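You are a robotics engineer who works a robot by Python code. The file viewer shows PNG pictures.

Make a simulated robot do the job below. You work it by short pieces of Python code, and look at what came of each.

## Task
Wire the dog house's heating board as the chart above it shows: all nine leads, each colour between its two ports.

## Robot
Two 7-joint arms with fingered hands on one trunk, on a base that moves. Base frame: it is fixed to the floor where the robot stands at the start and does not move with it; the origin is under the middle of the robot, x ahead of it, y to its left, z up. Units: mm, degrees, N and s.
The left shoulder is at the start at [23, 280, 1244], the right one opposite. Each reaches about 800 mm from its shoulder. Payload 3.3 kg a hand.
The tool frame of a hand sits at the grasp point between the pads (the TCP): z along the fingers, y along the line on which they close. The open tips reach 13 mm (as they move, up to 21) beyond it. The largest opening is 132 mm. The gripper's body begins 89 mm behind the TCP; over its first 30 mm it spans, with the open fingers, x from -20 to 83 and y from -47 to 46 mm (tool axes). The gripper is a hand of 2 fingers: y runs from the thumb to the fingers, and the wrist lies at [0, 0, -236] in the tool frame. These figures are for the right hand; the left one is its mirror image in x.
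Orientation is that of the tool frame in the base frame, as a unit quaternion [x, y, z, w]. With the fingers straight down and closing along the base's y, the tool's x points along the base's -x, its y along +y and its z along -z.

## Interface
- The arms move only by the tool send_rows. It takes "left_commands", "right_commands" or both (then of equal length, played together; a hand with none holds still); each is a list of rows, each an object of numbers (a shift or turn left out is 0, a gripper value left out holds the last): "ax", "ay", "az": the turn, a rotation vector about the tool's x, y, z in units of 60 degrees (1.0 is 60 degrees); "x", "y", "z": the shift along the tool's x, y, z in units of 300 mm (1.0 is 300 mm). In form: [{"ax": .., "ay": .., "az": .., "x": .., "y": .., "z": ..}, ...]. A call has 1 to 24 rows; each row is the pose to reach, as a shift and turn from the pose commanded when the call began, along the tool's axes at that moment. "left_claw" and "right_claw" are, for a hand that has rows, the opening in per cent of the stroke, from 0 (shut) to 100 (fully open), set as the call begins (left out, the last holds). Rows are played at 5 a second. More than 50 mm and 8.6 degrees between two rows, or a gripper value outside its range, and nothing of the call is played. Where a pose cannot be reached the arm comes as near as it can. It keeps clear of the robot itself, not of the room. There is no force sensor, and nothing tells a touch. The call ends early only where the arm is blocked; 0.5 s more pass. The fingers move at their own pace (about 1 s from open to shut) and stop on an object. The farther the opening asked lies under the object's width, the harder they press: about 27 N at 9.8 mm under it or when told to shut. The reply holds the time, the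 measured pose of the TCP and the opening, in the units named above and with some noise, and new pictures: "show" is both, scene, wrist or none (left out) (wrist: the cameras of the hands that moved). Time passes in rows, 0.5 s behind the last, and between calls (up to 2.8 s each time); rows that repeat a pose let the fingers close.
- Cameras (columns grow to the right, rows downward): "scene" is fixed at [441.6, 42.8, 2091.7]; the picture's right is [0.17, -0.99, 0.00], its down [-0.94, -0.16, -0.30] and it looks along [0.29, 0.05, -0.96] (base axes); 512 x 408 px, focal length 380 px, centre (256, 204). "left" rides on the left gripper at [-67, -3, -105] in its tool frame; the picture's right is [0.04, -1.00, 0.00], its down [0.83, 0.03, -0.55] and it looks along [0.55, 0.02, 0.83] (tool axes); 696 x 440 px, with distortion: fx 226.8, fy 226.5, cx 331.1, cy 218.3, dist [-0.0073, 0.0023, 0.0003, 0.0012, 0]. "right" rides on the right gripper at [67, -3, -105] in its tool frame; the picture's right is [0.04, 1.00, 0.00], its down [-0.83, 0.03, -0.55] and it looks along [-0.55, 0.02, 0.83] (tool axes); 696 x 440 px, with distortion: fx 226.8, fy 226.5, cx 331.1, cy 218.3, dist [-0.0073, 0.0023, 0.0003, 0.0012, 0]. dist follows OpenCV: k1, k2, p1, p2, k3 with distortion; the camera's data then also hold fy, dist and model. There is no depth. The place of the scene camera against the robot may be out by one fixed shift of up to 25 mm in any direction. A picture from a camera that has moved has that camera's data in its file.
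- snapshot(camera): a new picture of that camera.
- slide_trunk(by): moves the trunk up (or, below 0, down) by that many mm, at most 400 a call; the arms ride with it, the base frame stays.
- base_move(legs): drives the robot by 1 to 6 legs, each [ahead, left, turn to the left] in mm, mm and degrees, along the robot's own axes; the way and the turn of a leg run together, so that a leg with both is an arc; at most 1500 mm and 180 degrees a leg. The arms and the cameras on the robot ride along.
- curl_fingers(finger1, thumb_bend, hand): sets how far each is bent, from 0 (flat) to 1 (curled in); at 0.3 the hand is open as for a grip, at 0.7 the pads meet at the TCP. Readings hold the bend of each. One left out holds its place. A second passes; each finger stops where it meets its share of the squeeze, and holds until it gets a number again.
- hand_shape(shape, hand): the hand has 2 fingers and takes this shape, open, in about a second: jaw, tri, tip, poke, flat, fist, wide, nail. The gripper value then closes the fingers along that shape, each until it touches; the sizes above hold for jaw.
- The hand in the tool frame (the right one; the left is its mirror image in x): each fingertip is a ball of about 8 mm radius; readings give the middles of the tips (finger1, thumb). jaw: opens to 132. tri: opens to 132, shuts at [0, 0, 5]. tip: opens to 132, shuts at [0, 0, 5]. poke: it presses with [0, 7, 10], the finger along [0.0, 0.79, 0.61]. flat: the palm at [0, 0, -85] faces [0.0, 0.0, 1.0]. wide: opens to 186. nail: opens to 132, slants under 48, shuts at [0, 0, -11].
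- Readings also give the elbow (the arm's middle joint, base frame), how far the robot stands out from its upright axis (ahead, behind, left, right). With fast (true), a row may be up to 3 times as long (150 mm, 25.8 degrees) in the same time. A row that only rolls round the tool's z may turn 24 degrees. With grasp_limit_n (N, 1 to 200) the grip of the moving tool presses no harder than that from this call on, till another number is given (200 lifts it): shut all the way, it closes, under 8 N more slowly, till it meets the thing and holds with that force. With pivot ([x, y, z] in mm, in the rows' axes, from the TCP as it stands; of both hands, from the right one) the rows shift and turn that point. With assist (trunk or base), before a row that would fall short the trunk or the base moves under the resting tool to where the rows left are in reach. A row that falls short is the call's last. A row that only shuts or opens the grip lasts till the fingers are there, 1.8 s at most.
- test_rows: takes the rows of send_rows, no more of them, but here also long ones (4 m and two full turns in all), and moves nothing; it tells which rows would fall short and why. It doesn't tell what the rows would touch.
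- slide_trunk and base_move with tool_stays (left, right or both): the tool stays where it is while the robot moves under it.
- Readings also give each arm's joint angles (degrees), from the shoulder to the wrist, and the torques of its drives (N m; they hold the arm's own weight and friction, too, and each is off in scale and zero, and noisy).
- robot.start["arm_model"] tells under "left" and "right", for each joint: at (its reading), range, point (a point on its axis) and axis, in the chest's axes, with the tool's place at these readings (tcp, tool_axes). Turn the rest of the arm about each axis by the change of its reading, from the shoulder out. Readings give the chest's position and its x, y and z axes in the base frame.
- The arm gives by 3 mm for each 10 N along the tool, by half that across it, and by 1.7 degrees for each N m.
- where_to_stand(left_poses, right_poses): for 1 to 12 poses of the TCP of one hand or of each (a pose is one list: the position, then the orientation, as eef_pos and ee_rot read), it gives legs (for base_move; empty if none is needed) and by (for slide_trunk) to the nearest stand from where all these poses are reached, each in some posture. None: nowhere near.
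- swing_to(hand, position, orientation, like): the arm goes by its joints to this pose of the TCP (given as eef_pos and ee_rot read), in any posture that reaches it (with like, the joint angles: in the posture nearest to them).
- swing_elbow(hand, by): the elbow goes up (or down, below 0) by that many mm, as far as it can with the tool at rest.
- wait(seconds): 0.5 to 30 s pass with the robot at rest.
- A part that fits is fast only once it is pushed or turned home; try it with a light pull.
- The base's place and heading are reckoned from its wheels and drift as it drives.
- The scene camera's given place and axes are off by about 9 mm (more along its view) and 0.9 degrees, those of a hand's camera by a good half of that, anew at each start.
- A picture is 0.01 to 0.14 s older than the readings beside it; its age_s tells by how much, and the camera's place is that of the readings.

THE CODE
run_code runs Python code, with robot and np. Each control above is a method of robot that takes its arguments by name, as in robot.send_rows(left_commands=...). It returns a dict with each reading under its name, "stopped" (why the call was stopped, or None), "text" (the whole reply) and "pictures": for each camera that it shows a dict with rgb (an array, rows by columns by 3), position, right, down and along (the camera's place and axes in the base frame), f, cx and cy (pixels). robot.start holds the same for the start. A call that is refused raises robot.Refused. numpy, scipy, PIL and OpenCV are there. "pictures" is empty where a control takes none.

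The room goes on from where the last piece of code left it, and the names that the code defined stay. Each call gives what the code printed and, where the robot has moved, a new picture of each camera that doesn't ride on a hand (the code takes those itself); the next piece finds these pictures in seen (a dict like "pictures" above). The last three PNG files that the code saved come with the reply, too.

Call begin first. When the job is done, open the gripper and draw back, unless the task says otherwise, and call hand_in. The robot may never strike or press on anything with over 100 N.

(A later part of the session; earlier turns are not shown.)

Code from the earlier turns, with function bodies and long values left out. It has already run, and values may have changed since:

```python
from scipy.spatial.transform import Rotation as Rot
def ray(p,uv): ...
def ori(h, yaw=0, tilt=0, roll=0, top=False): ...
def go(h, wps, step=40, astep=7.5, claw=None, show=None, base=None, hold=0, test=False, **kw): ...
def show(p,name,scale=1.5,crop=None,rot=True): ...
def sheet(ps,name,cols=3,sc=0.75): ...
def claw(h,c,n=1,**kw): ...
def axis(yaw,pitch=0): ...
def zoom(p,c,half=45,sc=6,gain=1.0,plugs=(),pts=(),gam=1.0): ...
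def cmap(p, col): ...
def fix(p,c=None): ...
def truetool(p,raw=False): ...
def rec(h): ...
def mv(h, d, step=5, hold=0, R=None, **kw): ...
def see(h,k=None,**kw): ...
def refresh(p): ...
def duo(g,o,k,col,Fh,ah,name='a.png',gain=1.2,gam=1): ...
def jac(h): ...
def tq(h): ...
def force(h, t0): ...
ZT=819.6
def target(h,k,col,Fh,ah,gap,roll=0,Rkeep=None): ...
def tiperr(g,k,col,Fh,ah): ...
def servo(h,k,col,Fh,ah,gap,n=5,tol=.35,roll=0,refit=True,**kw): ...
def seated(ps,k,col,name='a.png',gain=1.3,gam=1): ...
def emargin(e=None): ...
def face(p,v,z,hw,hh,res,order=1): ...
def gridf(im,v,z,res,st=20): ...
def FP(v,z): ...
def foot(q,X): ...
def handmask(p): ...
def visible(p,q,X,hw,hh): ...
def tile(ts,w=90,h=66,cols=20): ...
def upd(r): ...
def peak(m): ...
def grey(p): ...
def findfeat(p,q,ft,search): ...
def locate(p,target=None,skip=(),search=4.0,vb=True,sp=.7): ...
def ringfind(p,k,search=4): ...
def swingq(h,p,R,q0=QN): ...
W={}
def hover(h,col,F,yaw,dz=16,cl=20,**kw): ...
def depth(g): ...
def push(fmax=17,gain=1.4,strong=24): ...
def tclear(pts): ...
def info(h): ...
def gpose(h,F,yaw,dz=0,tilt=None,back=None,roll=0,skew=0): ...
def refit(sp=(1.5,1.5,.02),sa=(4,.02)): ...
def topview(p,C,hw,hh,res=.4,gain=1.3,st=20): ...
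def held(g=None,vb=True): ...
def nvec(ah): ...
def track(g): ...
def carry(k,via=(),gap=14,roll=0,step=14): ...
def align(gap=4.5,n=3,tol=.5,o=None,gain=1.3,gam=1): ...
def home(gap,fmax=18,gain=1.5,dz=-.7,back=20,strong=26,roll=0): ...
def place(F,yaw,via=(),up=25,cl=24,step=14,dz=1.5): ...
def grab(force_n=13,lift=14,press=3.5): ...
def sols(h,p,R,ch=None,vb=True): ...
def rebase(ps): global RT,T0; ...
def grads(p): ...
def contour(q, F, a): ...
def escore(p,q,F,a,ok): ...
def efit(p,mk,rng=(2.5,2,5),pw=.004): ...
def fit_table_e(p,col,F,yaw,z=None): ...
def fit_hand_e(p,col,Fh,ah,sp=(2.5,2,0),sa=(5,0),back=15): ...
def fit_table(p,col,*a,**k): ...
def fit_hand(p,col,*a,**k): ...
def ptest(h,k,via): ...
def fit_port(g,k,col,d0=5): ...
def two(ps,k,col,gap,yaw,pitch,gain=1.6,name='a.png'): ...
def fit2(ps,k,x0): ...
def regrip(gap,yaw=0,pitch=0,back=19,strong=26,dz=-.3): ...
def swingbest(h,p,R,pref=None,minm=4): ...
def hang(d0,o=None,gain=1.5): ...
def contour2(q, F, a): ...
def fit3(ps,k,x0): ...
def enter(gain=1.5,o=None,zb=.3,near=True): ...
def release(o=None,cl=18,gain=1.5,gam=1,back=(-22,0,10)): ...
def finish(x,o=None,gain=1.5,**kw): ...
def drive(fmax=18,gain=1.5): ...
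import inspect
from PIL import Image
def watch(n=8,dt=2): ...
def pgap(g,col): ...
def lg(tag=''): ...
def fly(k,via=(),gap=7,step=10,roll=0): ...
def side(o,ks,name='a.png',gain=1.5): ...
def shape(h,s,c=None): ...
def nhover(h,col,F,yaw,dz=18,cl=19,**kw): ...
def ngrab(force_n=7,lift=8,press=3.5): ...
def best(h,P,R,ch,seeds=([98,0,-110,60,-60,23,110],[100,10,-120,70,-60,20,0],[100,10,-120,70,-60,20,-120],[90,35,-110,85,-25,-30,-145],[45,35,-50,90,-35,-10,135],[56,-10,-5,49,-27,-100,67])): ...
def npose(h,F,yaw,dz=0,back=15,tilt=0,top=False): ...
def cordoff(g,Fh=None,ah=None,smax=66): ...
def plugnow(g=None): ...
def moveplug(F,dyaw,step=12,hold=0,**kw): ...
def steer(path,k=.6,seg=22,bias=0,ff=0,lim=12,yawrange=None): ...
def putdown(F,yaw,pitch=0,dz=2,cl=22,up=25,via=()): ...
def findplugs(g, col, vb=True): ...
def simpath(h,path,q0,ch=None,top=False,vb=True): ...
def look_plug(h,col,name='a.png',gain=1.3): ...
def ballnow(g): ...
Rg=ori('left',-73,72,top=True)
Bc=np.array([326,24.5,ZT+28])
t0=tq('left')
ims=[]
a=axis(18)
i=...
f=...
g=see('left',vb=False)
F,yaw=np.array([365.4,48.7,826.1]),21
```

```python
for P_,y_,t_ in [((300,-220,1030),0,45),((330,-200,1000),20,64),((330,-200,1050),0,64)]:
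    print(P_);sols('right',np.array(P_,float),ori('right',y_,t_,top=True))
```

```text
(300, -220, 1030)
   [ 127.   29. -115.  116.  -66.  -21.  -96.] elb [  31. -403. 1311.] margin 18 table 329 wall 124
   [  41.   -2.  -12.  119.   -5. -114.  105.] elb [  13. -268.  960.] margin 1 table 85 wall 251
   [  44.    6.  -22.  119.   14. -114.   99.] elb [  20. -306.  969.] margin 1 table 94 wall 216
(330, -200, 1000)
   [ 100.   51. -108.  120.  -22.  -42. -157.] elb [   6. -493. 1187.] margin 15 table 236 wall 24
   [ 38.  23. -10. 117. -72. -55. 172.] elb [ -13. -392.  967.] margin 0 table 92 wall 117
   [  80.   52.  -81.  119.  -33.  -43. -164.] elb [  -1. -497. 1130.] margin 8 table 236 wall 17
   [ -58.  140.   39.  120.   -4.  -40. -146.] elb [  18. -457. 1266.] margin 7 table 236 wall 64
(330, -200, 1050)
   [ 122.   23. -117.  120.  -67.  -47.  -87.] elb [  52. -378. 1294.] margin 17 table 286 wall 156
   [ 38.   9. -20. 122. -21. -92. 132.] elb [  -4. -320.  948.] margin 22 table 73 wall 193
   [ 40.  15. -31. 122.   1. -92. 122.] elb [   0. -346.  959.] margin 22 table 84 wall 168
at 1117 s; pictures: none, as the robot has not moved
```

```python
swingq('right',np.array([330,-200,1050.]),ori('right',0,64,top=True),[38,9,-20,122,-21,-92,132]);info('right')
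mv('left',[-25,20,50],step=20)
shape('left','nail',16)
swingq('left',*npose('left',F,yaw,70,back=10,tilt=25),[70,-14,-42,38,-45,-78,14])
nhover('left','purple',F,yaw,cl=16,back=10,tilt=25)
```

```text
plan [ 39.  12. -25. 122. -10. -92. 127.] 0.0 [  -2. -334.  953.] 22
right p [ 330. -200. 1050.] z [ 0.9  -0.   -0.44] w 12.7 q [ 61  27 -68 121  65 -96  95] elb [  41. -390. 1038.] table 161 wall 140
right p [ 330. -200. 1050.] z [ 0.9  -0.   -0.44] w 12.7 q [ 61  27 -68 121  65 -96  95] elb [  41. -390. 1038.] table 161 wall 140
plan [ 71. -16. -29.  36. -55. -87.  17.] 0.0 [  86.  179. 1094.] 7
left p [361.  48. 889.] z [ 0.39  0.15 -0.91] w 21.0 q [ 71 -16 -28  38 -57 -89  18] elb [  86.  183. 1093.] table 216 
left p [361.  45. 839.] z [ 0.4   0.15 -0.91] w 21.0 q [ 67 -15 -38  37 -49 -80  16] elb [  79.  186. 1066.] table 186 
plug [365.76  49.23 826.1 ] 21.3 res 0.29 n 11
Traceback (most recent call last):
  File "code164", line 6, in <module>
    nhover('left','purple',F,yaw,cl=16,back=10,tilt=25)
    ~~~~~~^^^^^^^^^^^^^^^^^^^^^^^^^^^^^^^^^^^^^^^^^^^^^
  File "code117", line 12, in nhover
    return look_plug(h,col)
  File "code135", line 7, in look_plug
    if bad:raise RuntimeError('doubtful fit')
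           ^^^^^^^^^^^^^^^^^^^^^^^^^^^^^^^^^^
RuntimeError: doubtful fit
at 1130 s; pictures: scene, a.png
```

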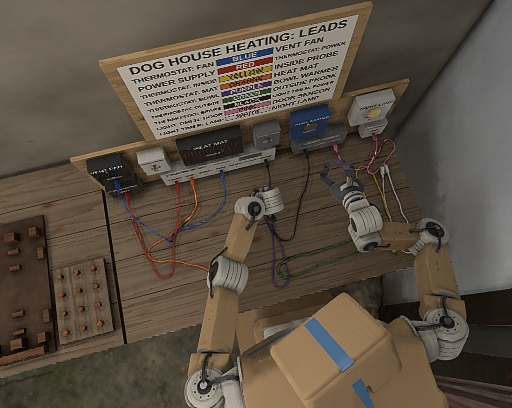

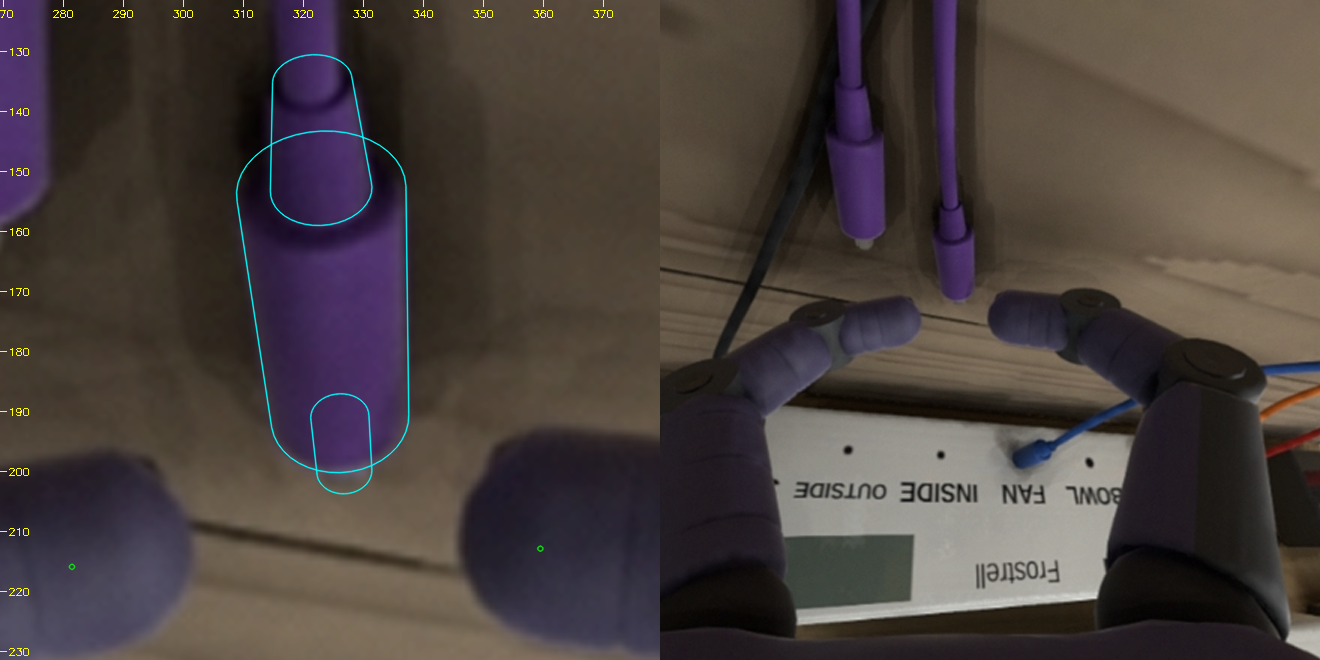

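```python
g=W['g'];I=g['rgb'].astype(float)
for nm,(x,y) in dict(plug=(324,178),plugedge=(334,178),back=(313,155),boot=(322,148),cord=(321,100),fingerL=(285,215),fingerR=(360,212),fingerR2=(355,200),table=(350,170),shadow=(303,165),prox=(240,340)).items():
    c=I[y-1:y+2,x-1:x+2].mean((0,1));s=c.mean()+12;print(nm,c.round(0),'R-G %.2f B-G %.2f'%((c[0]-c[1])/s,(c[2]-c[1])/s))
```

```text
plug [53. 34. 72.] R-G 0.29 B-G 0.58
plugedge [60. 40. 78.] R-G 0.28 B-G 0.54
back [18. 10. 24.] R-G 0.29 B-G 0.48
boot [47. 29. 68.] R-G 0.30 B-G 0.65
cord [56. 36. 78.] R-G 0.29 B-G 0.61
fingerL [51. 47. 61.] R-G 0.06 B-G 0.22
fingerR [33. 31. 42.] R-G 0.05 B-G 0.24
fingerR2 [25. 20. 31.] R-G 0.13 B-G 0.28
table [44. 38. 30.] R-G 0.12 B-G -0.17
shadow [36. 30. 23.] R-G 0.14 B-G -0.16
prox [118. 117. 112.] R-G 0.01 B-G -0.04
at 1130 s; pictures: none, as the robot has not moved
```

```python
exec(inspect.getsource(cmap).replace("(((R+B)/2-G)/s-.1)/.45","np.minimum((((R+B)/2-G)/s-.06)/.32,((R-G)/s-.09)/.14)"))
look_plug('left','purple',None)
ngrab(7,12);print(cordoff(W['g']));info('left')
```

```text
plug [365.63  49.23 826.1 ] 21.3 res 0.13 n 11
touch 5 [-1.22 -0.9  -5.1 ] ball height 9.0 n 8
held [ 8.55 -1.81 -5.09] [ 0.91 -0.02  0.42] w 10.1 ball 8.43 res 0.13 [-0.37  0.4  -3.83]
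  held t=1136 w=8.9 [-1.31  0.39  2.73] [[-0.2, 10.9, -11.4], [0.1, -14.9, -11.8]]
0.09377774894407548
left p [362.  46. 830.] z [ 0.39  0.15 -0.91] w 8.9 q [ 67 -15 -39  35 -47 -79  15] elb [  80.  183. 1070.] table 178
at 1136 s; pictures: scene, a.png
```

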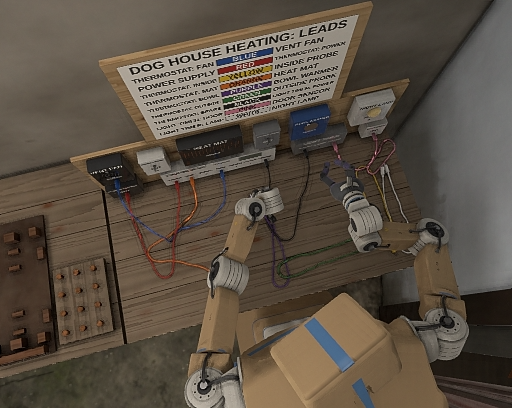

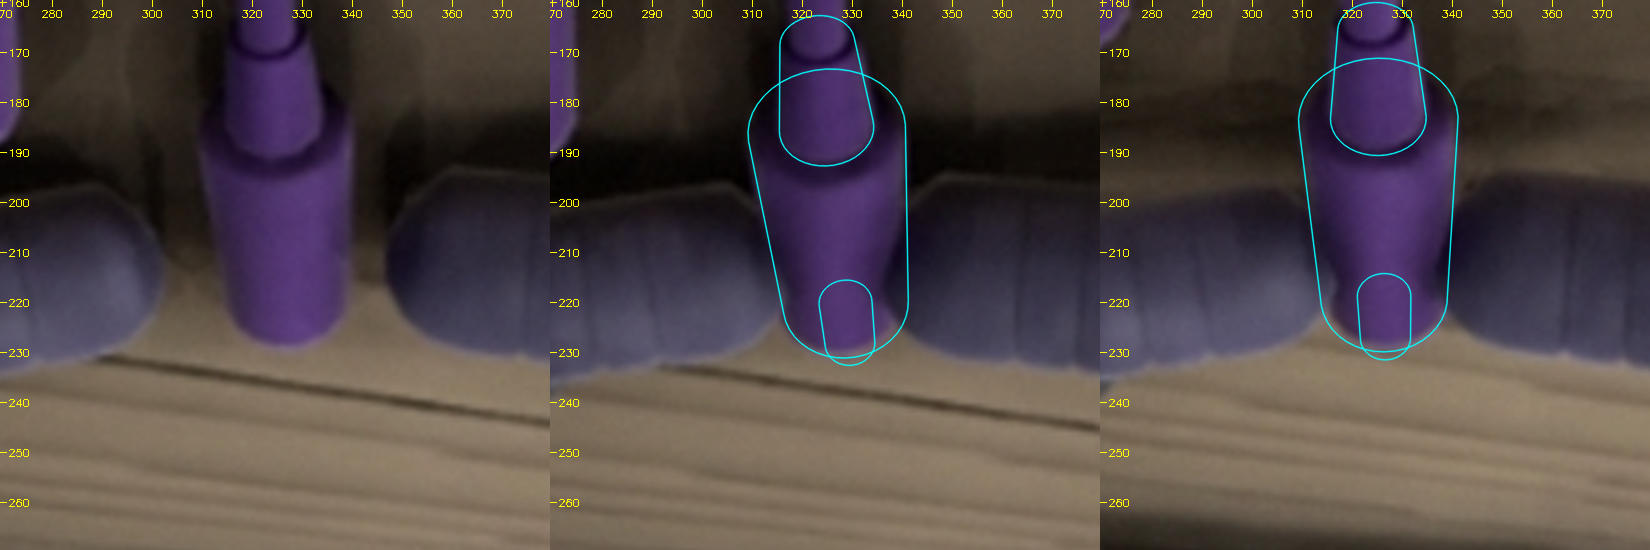

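```python
steer([(345,90,22),(315,150,25),(305,215,22)],ff=2,lim=10,seg=22,yawrange=(0,58))
show(W['g'],'b.png',1.5,rot=False)
o=rec('right');show(o,'a.png',1.5,rot=False)
```

```text
[358.  61. 841.] yaw 22 cord -7 w 9.0 [ 0.   0.3 -0.5]
[352.  76. 844.] yaw 28 cord -7 w 9.0 [ 0.1 -0.  -0.1]
[345.  90. 848.] yaw 34 cord -5 w 9.0 [0.1 0.  0.3]
[338. 105. 850.] yaw 39 cord -6 w 9.0 [ 0.  0. -0.]
[329. 120. 850.] yaw 45 cord -6 w 9.0 [ 0.  0. -0.]
[322. 137. 850.] yaw 50 cord -6 w 9.0 [ 0.   0.  -0.1]
[316. 148. 849.] yaw 55 cord -5 w 9.0 [0.1 0.1 0.4]
[312. 173. 851.] yaw 58 cord -7 w 9.0 [0.  0.1 0.2]
[308. 192. 850.] yaw 58 cord -9 w 9.0 [ 0.1  0.  -0.2]
[305. 217. 848.] yaw 58 cord -13 w 9.0 [ 0.   0.  -0.4]
left p [302. 214. 841.] z [ 0.21  0.36 -0.91] w 9.0 q [  44   -3  -18   76  -34 -116   19] elb [ 34. 254. 972.] table 97
at 1146 s; pictures: scene, b.png, a.png
```

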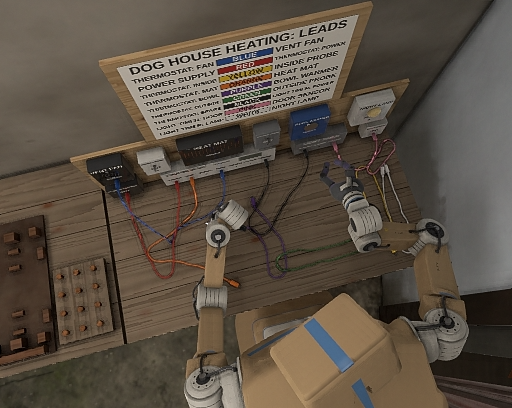

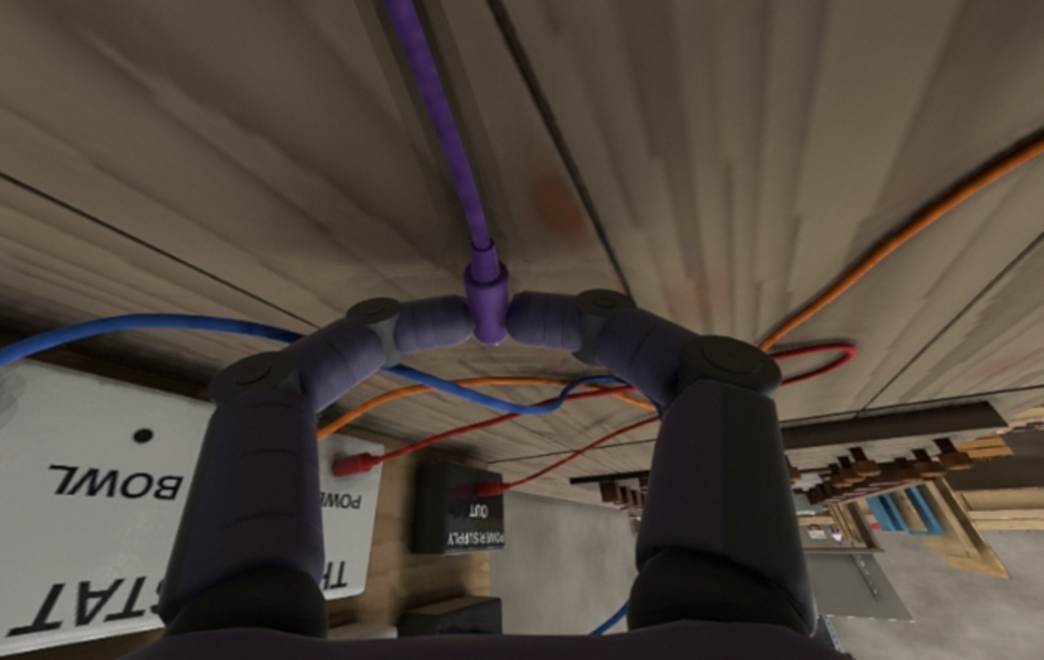

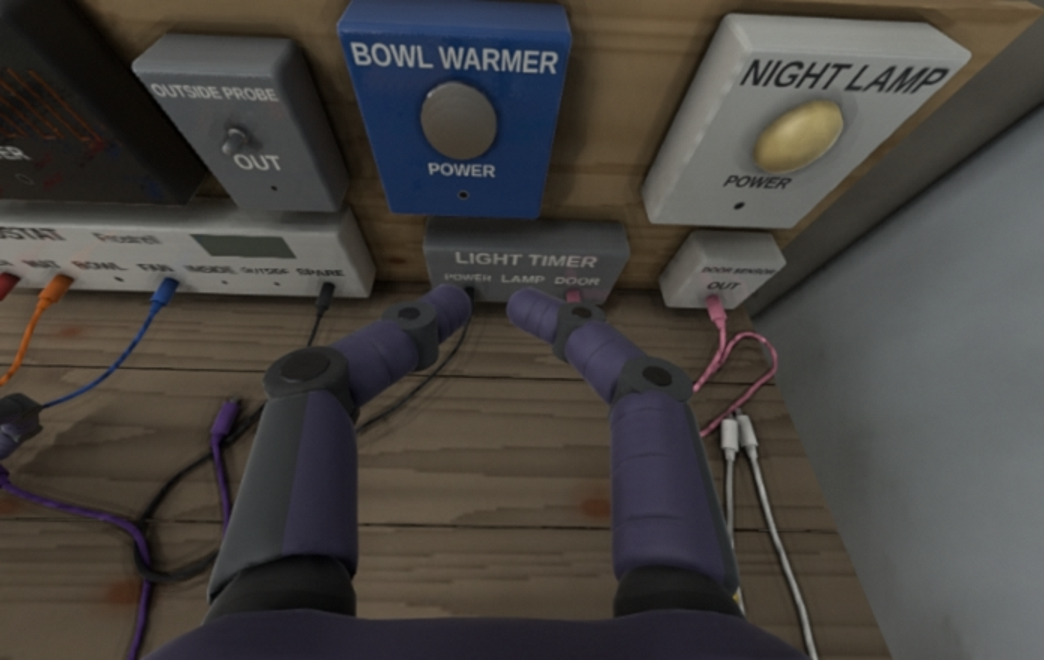

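```python
steer([(335,225,26),(375,215,26),(405,190,16)],ff=-3,lim=10,seg=20,yawrange=(0,58),bias=-8)
show(W['g'],'b.png',1.5,rot=False)
o=rec('right');show(o,'a.png',1.5,rot=False)
```

```text
[321. 221. 850.] yaw 58 cord -10 w 9.0 [ 0.1 -0.   0.1]
[336. 225. 853.] yaw 56 cord -9 w 9.0 [-0. -0.  0.]
[348. 222. 851.] yaw 54 cord -7 w 9.0 [ 0.  -0.1 -0.6]
[361. 219. 854.] yaw 52 cord -5 w 9.0 [ 0.2 -0.2 -1.5]
[376. 213. 851.] yaw 46 cord -6 w 9.0 [-0.2  0.2  1.3]
[384. 206. 848.] yaw 42 cord -7 w 9.0 [0.  0.  0.1]
[394. 199. 845.] yaw 39 cord -7 w 9.0 [-0.  -0.1 -0.5]
[406. 190. 843.] yaw 34 cord -6 w 9.0 [-0.2  0.   0.4]
left p [402. 187. 835.] z [ 0.35  0.24 -0.9 ] w 9.0 q [ 62  -2 -28  45 -36 -86   2] elb [  82.  252. 1045.] table 171
at 1153 s; pictures: scene, b.png, a.png
```

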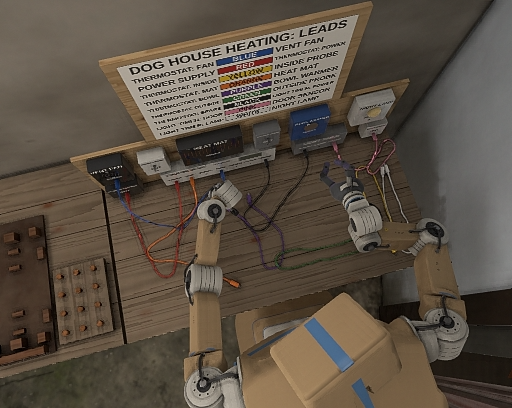

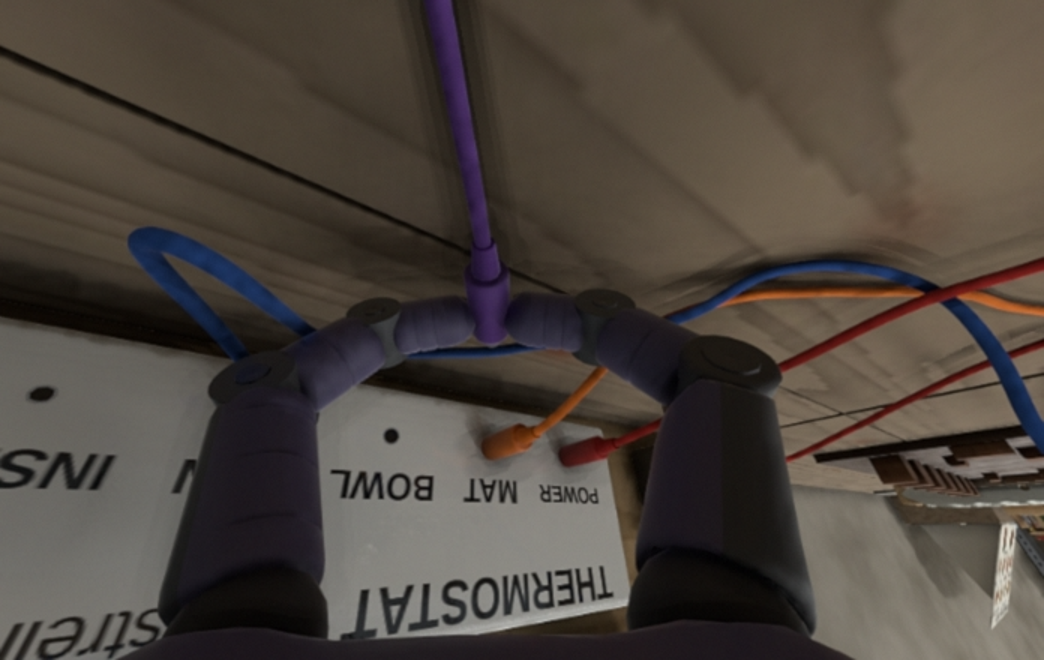

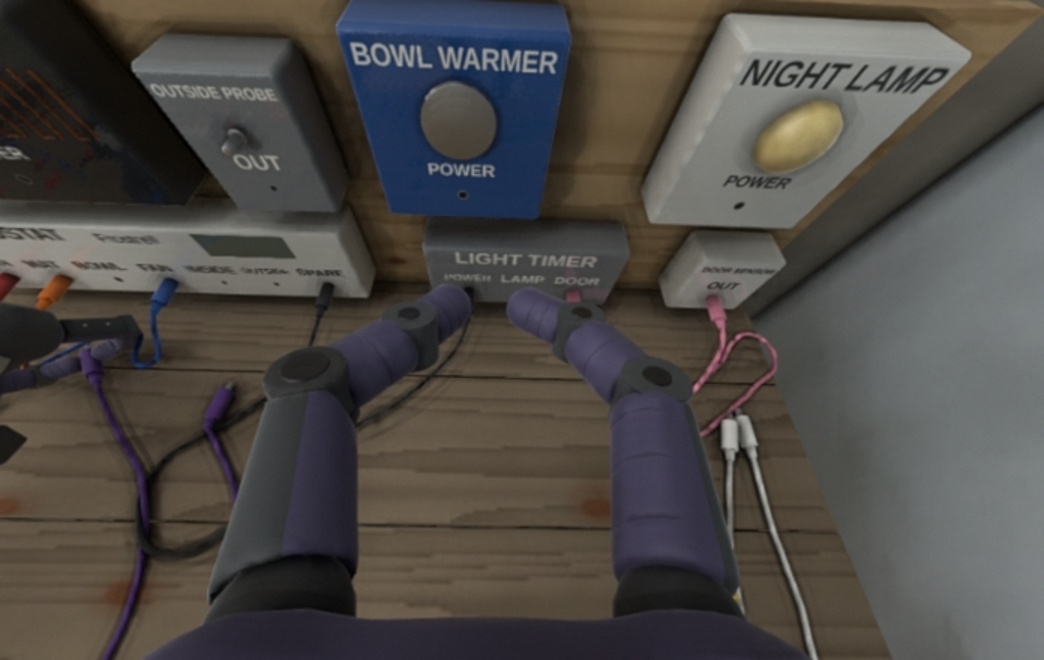

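```python
steer([(385,190,55)],ff=0,lim=6,seg=16,yawrange=(0,58),bias=-4)
show(W['g'],'b.png',1.5,rot=False)
o=rec('right');show(o,'a.png',3,crop=(0,150,350,440),rot=False)
```

```text
[399. 189. 855.] yaw 35 cord -7 w 8.9 [-0.1  0.  -0.1]
[394. 190. 868.] yaw 37 cord -6 w 8.9 [0.2 0.1 0.3]
[385. 191. 882.] yaw 38 cord -7 w 8.9 [0.1 0.  0.2]
left p [381. 188. 874.] z [ 0.33  0.27 -0.91] w 8.9 q [  59   -4  -19   56  -40 -100    5] elb [  78.  248. 1034.] table 159
at 1156 s; pictures: scene, b.png, a.png
```

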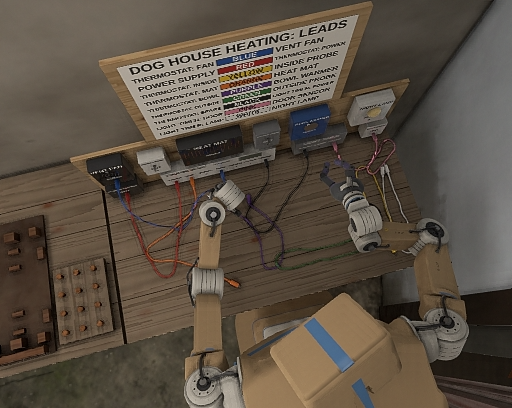

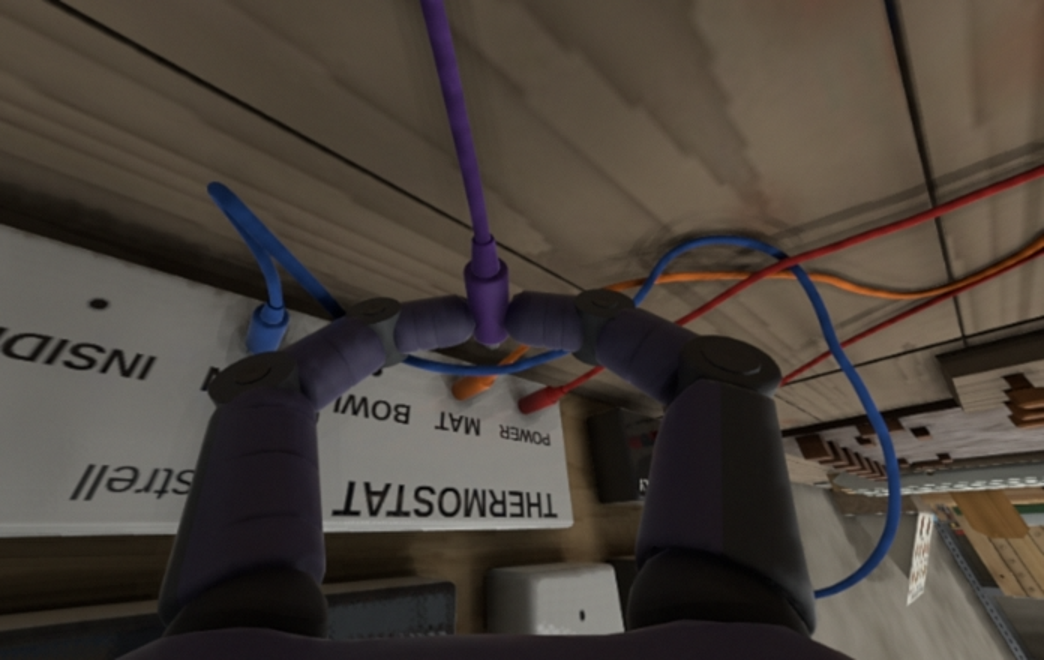

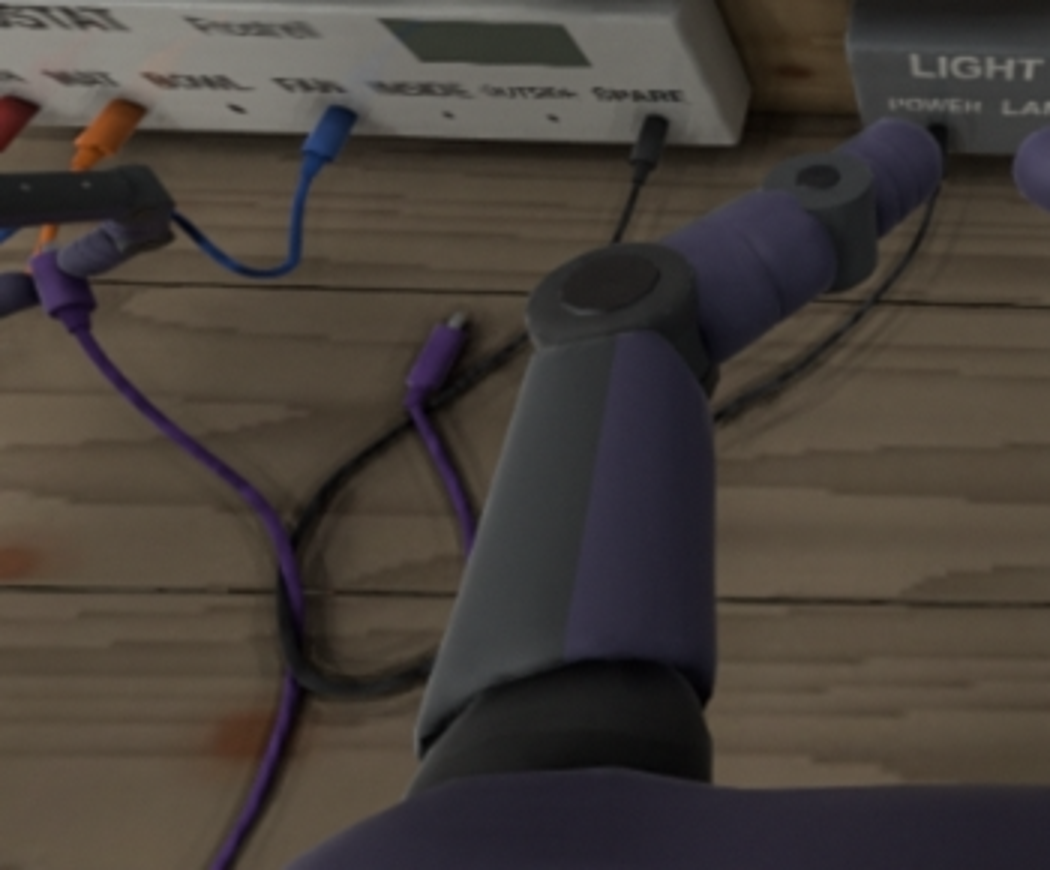

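```python
steer([(345,185,45),(305,180,35)],ff=0,lim=4,seg=20,yawrange=(0,50),bias=-4)
show(W['g'],'b.png',1.5,rot=False)
o=rec('right');show(o,'a.png',3,crop=(0,150,350,440),rot=False)
```

```text
[370. 188. 879.] yaw 40 cord -9 w 8.9 [ 0.1 -0.1 -0.5]
[360. 187. 873.] yaw 43 cord -11 w 8.9 [0.  0.1 0.2]
[343. 183. 871.] yaw 48 cord -12 w 8.9 [ 0.   0.  -0.3]
[335. 184. 868.] yaw 49 cord -14 w 8.9 [0.  0.2 0.7]
[317. 182. 863.] yaw 50 cord -17 w 8.9 [-0.   0.  -0.3]
[305. 181. 863.] yaw 50 cord -20 w 8.9 [ 0.1 -0.  -0. ]
left p [302. 178. 856.] z [ 0.27  0.33 -0.91] w 8.9 q [  44   -4  -26   80  -23 -116    5] elb [ 35. 245. 968.] table 97
at 1162 s; pictures: scene, b.png, a.png
```

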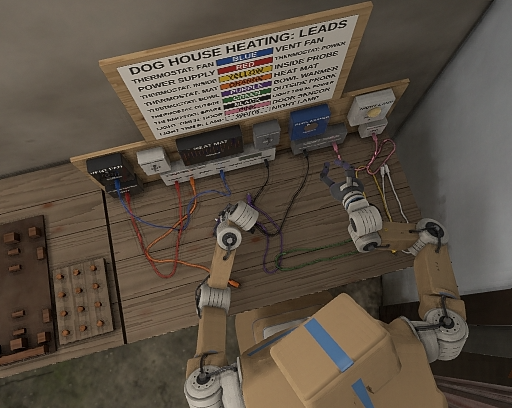

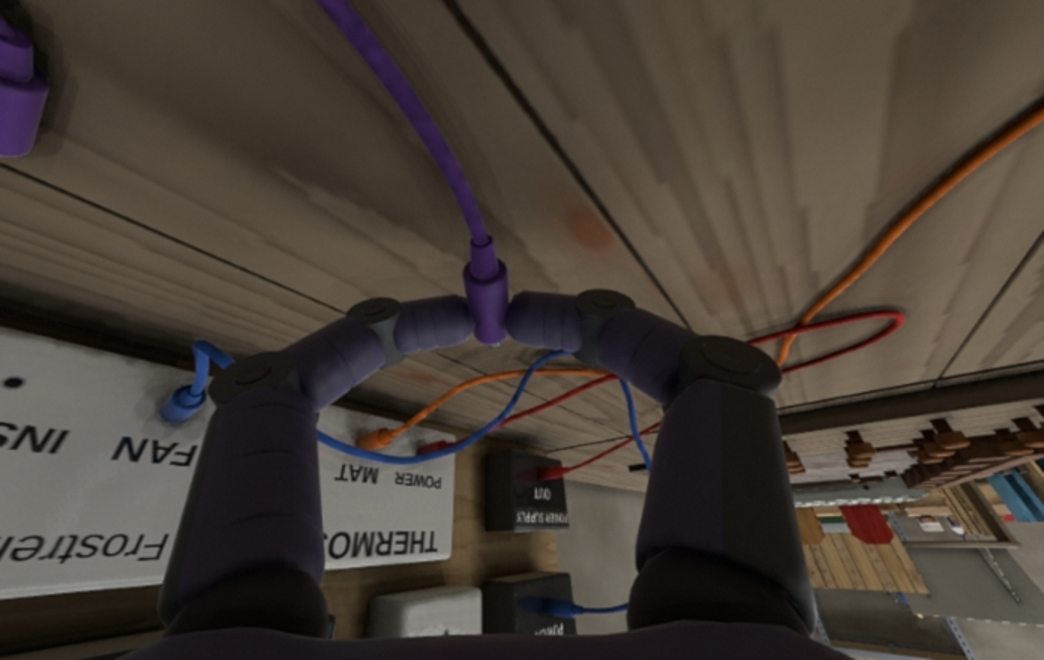

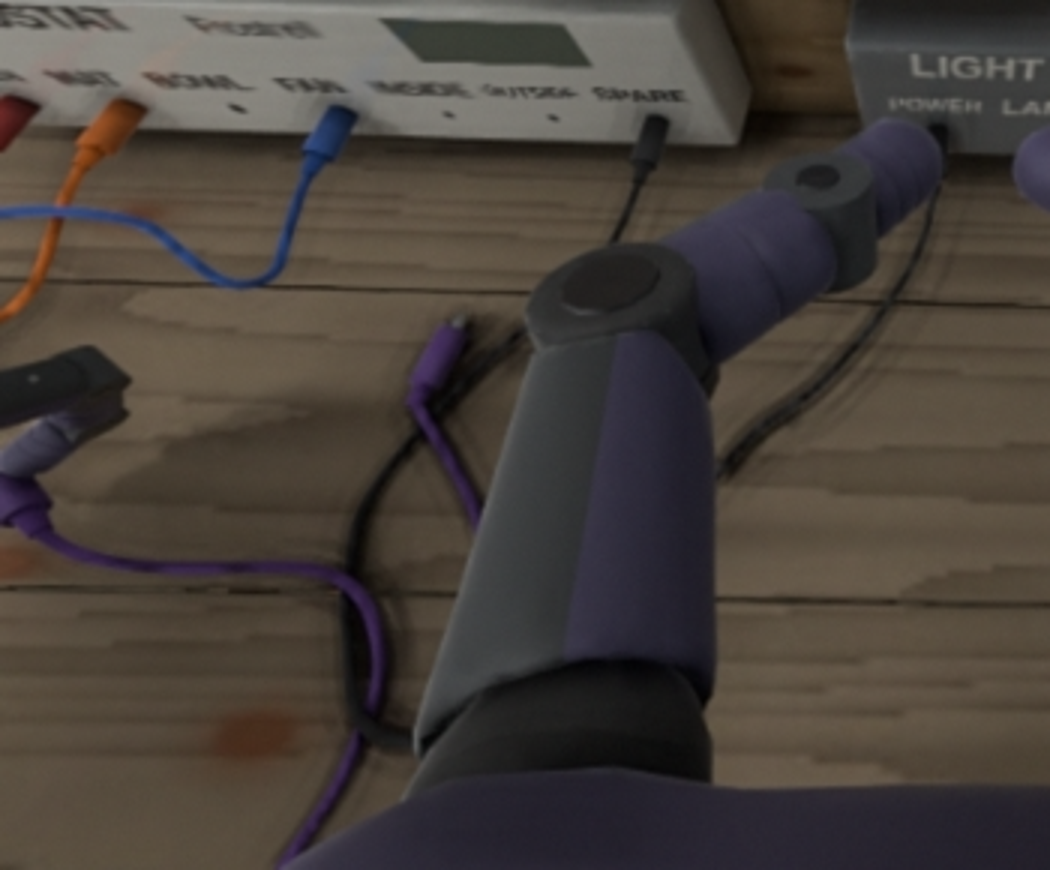

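```python
qa=fix(W['g']);qb=fix(o)
La=np.array([(200,345),(225,360),(325,437),(370,458),(410,461),(460,447),(495,425),(520,390),(545,357)])/1.5
Lb=np.array([(310,175),(290,240),(265,280),(235,283),(200,265),(160,235),(110,215),(50,212),(0,214)])/3+[0,150]
Lb=np.vstack([np.linspace(Lb[i],Lb[i+1],20) for i in range(len(Lb)-1)])
for a in La:
    da=ray(qa,a);da=da[1] if isinstance(da,tuple) else da;best_=[]
    for b in Lb:
        db=ray(qb,b);db=db[1] if isinstance(db,tuple) else db
        t=np.linalg.lstsq(np.c_[da,-db],qb['position']-qa['position'],rcond=None)[0];X1=qa['position']+t[0]*da;X2=qb['position']+t[1]*db;best_.append((np.linalg.norm(X1-X2),X1))
    d,X=min(best_,key=lambda z:z[0]);print(a.round(0),round(d,1),X.round(0))
```

```text
[133. 230.] 0.1 [382. 118. 867.]
[150. 240.] 0.0 [421. 131. 855.]
[217. 291.] 0.3 [403. 176. 885.]
[247. 305.] 0.1 [401. 199. 891.]
[273. 307.] 4.4 [401. 223. 890.]
[307. 298.] 16.7 [409. 267. 875.]
[330. 283.] 22.4 [421. 318. 849.]
[347. 260.] 14.2 [453. 399. 788.]
[363. 238.] 0.2 [513. 558. 670.]
at 1162 s; pictures: none, as the robot has not moved
```

```python
steer([(340,185,100),(432,195,102)],ff=0,lim=6,seg=30,yawrange=(20,50),bias=0)
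steer([(432,195,60),(380,190,42),(335,188,20)],ff=0,lim=4,seg=18,yawrange=(20,42),bias=0)
show(W['g'],'b.png',1.5,rot=False)
o=rec('right');show(o,'a.png',3,crop=(0,150,350,440),rot=False)
```

```text
[318. 183. 882.] yaw 50 cord -14 w 8.9 [ 0.1 -0.  -0.1]
SHORT: left hand out of reach, approached as far as the arm can: row 1 (row 1: joint 6 at its end (1 is at the shoulder); short by 8.0 mm and 0.0 degrees)
left p [316. 179. 875.] z [ 0.26  0.33 -0.91] w 8.9 q [  50    0  -37   78    4 -116  -13] elb [ 53. 258. 994.] table 116 
Traceback (most recent call last):
  File "code172", line 2, in <module>
    steer([(340,185,100),(432,195,102)],ff=0,lim=6,seg=30,yawrange=(20,50),bias=0)
    ~~~~~^^^^^^^^^^^^^^^^^^^^^^^^^^^^^^^^^^^^^^^^^^^^^^^^^^^^^^^^^^^^^^^^^^^^^^^^^
  File "code121", line 16, in steer
    moveplug(P,d);g=rec(h);F1,a1,x=held(g,False);W['g']=g
    ~~~~~~~~^^^^^
  File "code121", line 7, in moveplug
    if r.get('stopped'):info(h);W['g']=rec(h);raise RuntimeError('short')
                                              ^^^^^^^^^^^^^^^^^^^^^^^^^^^
RuntimeError: short
at 1163 s; pictures: scene
```

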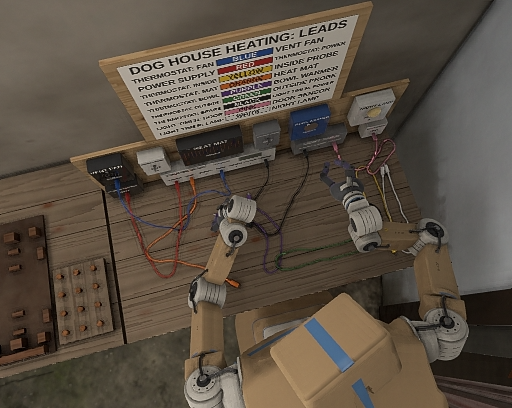

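```python
def pitchplug(dp,dyaw=0,d=(0,0,0)):
    h=W['h'];tp,tR=truetool(W['g']);F,y=plugnow();n=np.array([-np.sin(np.radians(y)),np.cos(np.radians(y)),0])
    R=Rot.from_euler('z',dyaw,degrees=True).as_matrix()@Rot.from_rotvec(-dp*n,degrees=True).as_matrix()@tR
    r=go(h,(tp+np.array(d,float),R),base=(tp,tR),step=10,astep=5,hold=1);W['g']=rec(h);print(track(W['g']));info(h)
pitchplug(15,-8,(10,0,5))
steer([(345,185,100),(432,195,102)],ff=0,lim=6,seg=30,yawrange=(20,42),bias=0)
steer([(432,195,62),(380,190,44),(335,188,24)],ff=0,lim=4,seg=18,yawrange=(20,42),bias=0)
show(W['g'],'b.png',1.5,rot=False)
o=rec('right');show(o,'a.png',3,crop=(0,150,350,440),rot=False)
```

```text
[-0.24 -0.1  -0.5 ]
left p [325. 179. 880.] z [ 0.47  0.43 -0.77] w 8.9 q [  51    6  -52   85    0 -112   -6] elb [ 56. 286. 989.] table 115 
[337. 183. 910.] yaw 40 cord -14 w 8.9 [-0.1  0.3  1.8]
[344. 187. 925.] yaw 43 cord -10 w 8.9 [ 0.1 -0.1 -1.2]
[372. 188. 926.] yaw 43 cord -5 w 8.9 [-0.2 -0.3 -1.1]
[405. 190. 927.] yaw 40 cord -4 w 8.9 [-0.   0.1  1.8]
[432. 195. 930.] yaw 41 cord -4 w 8.9 [0.5 0.1 0.9]
left p [429. 194. 921.] z [ 0.47  0.44 -0.77] w 8.9 q [ 67  -3 -44  49  -2 -94 -13] elb [  91.  238. 1065.] table 191 
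[431. 196. 914.] yaw 42 cord -5 w 8.9 [-0.6 -0.2  0.1]
[433. 194. 903.] yaw 42 cord -5 w 8.9 [ 0.1 -0.1  0.5]
[431. 195. 889.] yaw 44 cord -5 w 8.9 [ 0.2 -0.  -1.9]
[418. 195. 882.] yaw 41 cord -10 w 8.5 [0.4 0.2 0.6]
[406. 192. 878.] yaw 43 cord -11 w 8.4 [ 0.1 -0.  -0.9]
[394. 192. 875.] yaw 42 cord -14 w 8.4 [0.2 0.1 0.6]
[379. 191. 872.] yaw 44 cord -14 w 8.4 [-0.5 -0.3 -2.1]
[364. 189. 863.] yaw 40 cord -20 w 8.4 [0.1 0.3 1.6]
[352. 189. 855.] yaw 42 cord -22 w 8.4 [0.  0.1 0.3]
[334. 187. 851.] yaw 42 cord -26 w 8.4 [-0.   0.1  0.2]
left p [331. 185. 843.] z [ 0.47  0.44 -0.77] w 8.4 q [  49    7  -55   80    2 -106   -4] elb [ 47. 290. 985.] table 107
at 1180 s; pictures: scene, b.png, a.png
```

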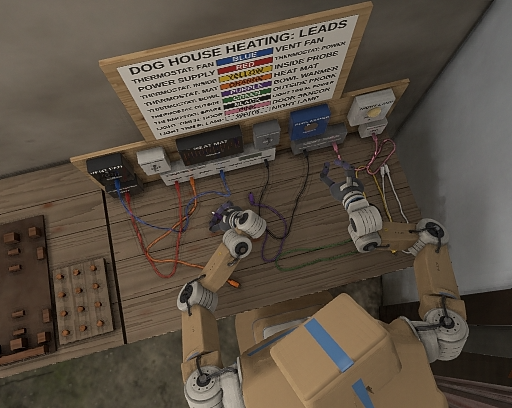

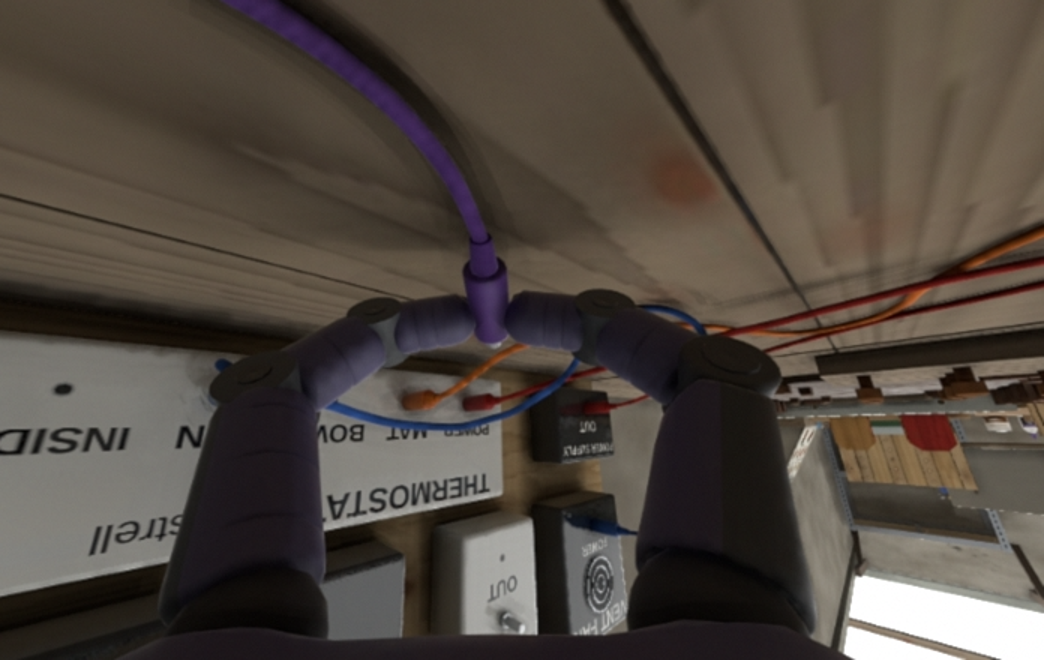

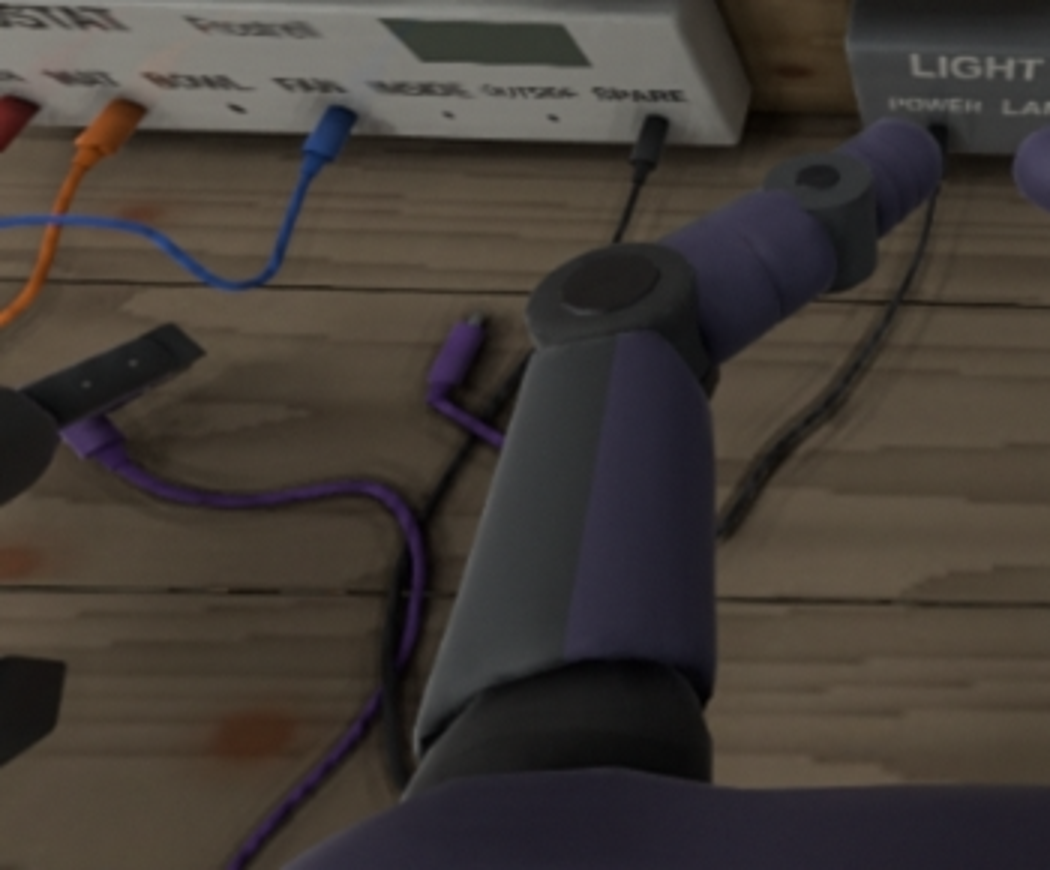

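```python
putdown((325,150),42,pitch=3,dz=2,up=50,via=[(330,170,16,42,6)])
go('left',npose('left',(350,170),10,75,tilt=30),step=20);info('left')
g=rec('left');findplugs(g,'purple');show(g,'b.png',1.5,rot=False)
```

```text
left p [322. 149. 822.] z [ 0.34  0.33 -0.88] w 8.4 q [  47   -2  -44   72    2 -104  -10] elb [ 44. 249. 977.] table 103 
  held t=1181 w=8.4 [-0.   -0.51 -3.89] [[0.2, 10.9, -11.3], [0.1, -14.9, -11.8]]
left p [340. 167. 894.] z [ 0.49  0.09 -0.87] w 28.9 q [  41   -1  -20   93  -12 -104  -48] elb [ 23. 260. 956.] table 83 
purple [346.6 324.8 826.1] -18.9 res 0.51 29
purple [514.7 560.5 826.1] -30.8 res 0.28 70
purple [501.8 554.9 826.1] -26.9 res 0.33 94
at 1185 s; pictures: scene, b.png
```

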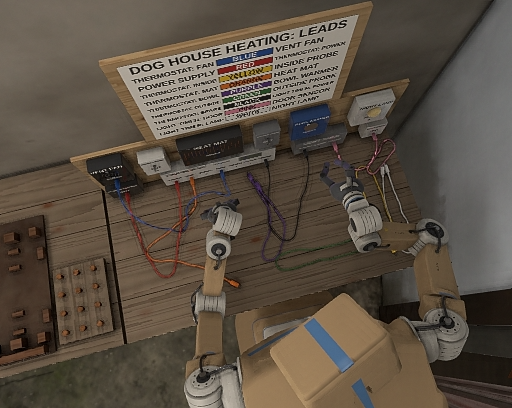

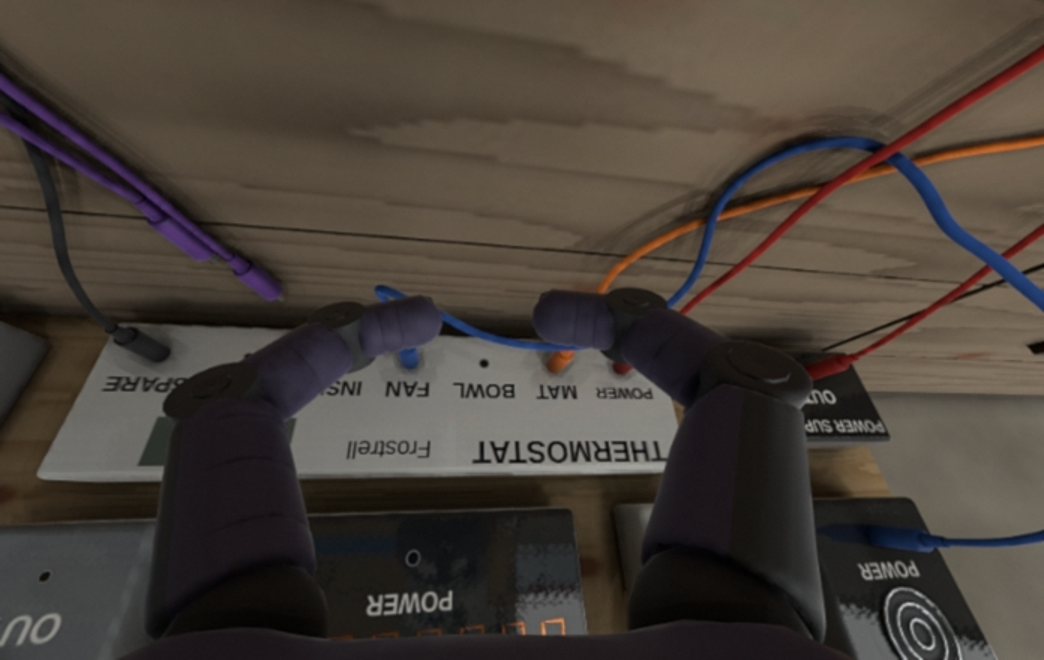

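```python
claw('left',0,2,grasp_limit_n=5)
hp=lambda u,v,z,t=22:npose('left',(u,v),0,z,back=0,tilt=t)
r=go('left',[hp(370,185,105,30),hp(440,185,105,25),hp(445,185,50),hp(435,185,8),hp(380,185,3),hp(325,185,3)],step=12,hold=1);info('left')
o1=rec('right')
go('left',[hp(335,185,6),hp(335,185,70,30)],step=15,hold=2)
g=rec('left');show(g,'b.png',1.5,rot=False)
o=rec('right');sheet([o1['rgb'][150:440,0:350],o['rgb'][150:440,0:350]],'a.png',2,2.4)
```

```text
left p [330. 185. 821.] z [ 0.38 -0.   -0.93] w 0.0 q [ 34  -4  -8  87 -20 -98 -61] elb [  1. 254. 935.] table 63
at 1196 s; pictures: scene, b.png, a.png
```

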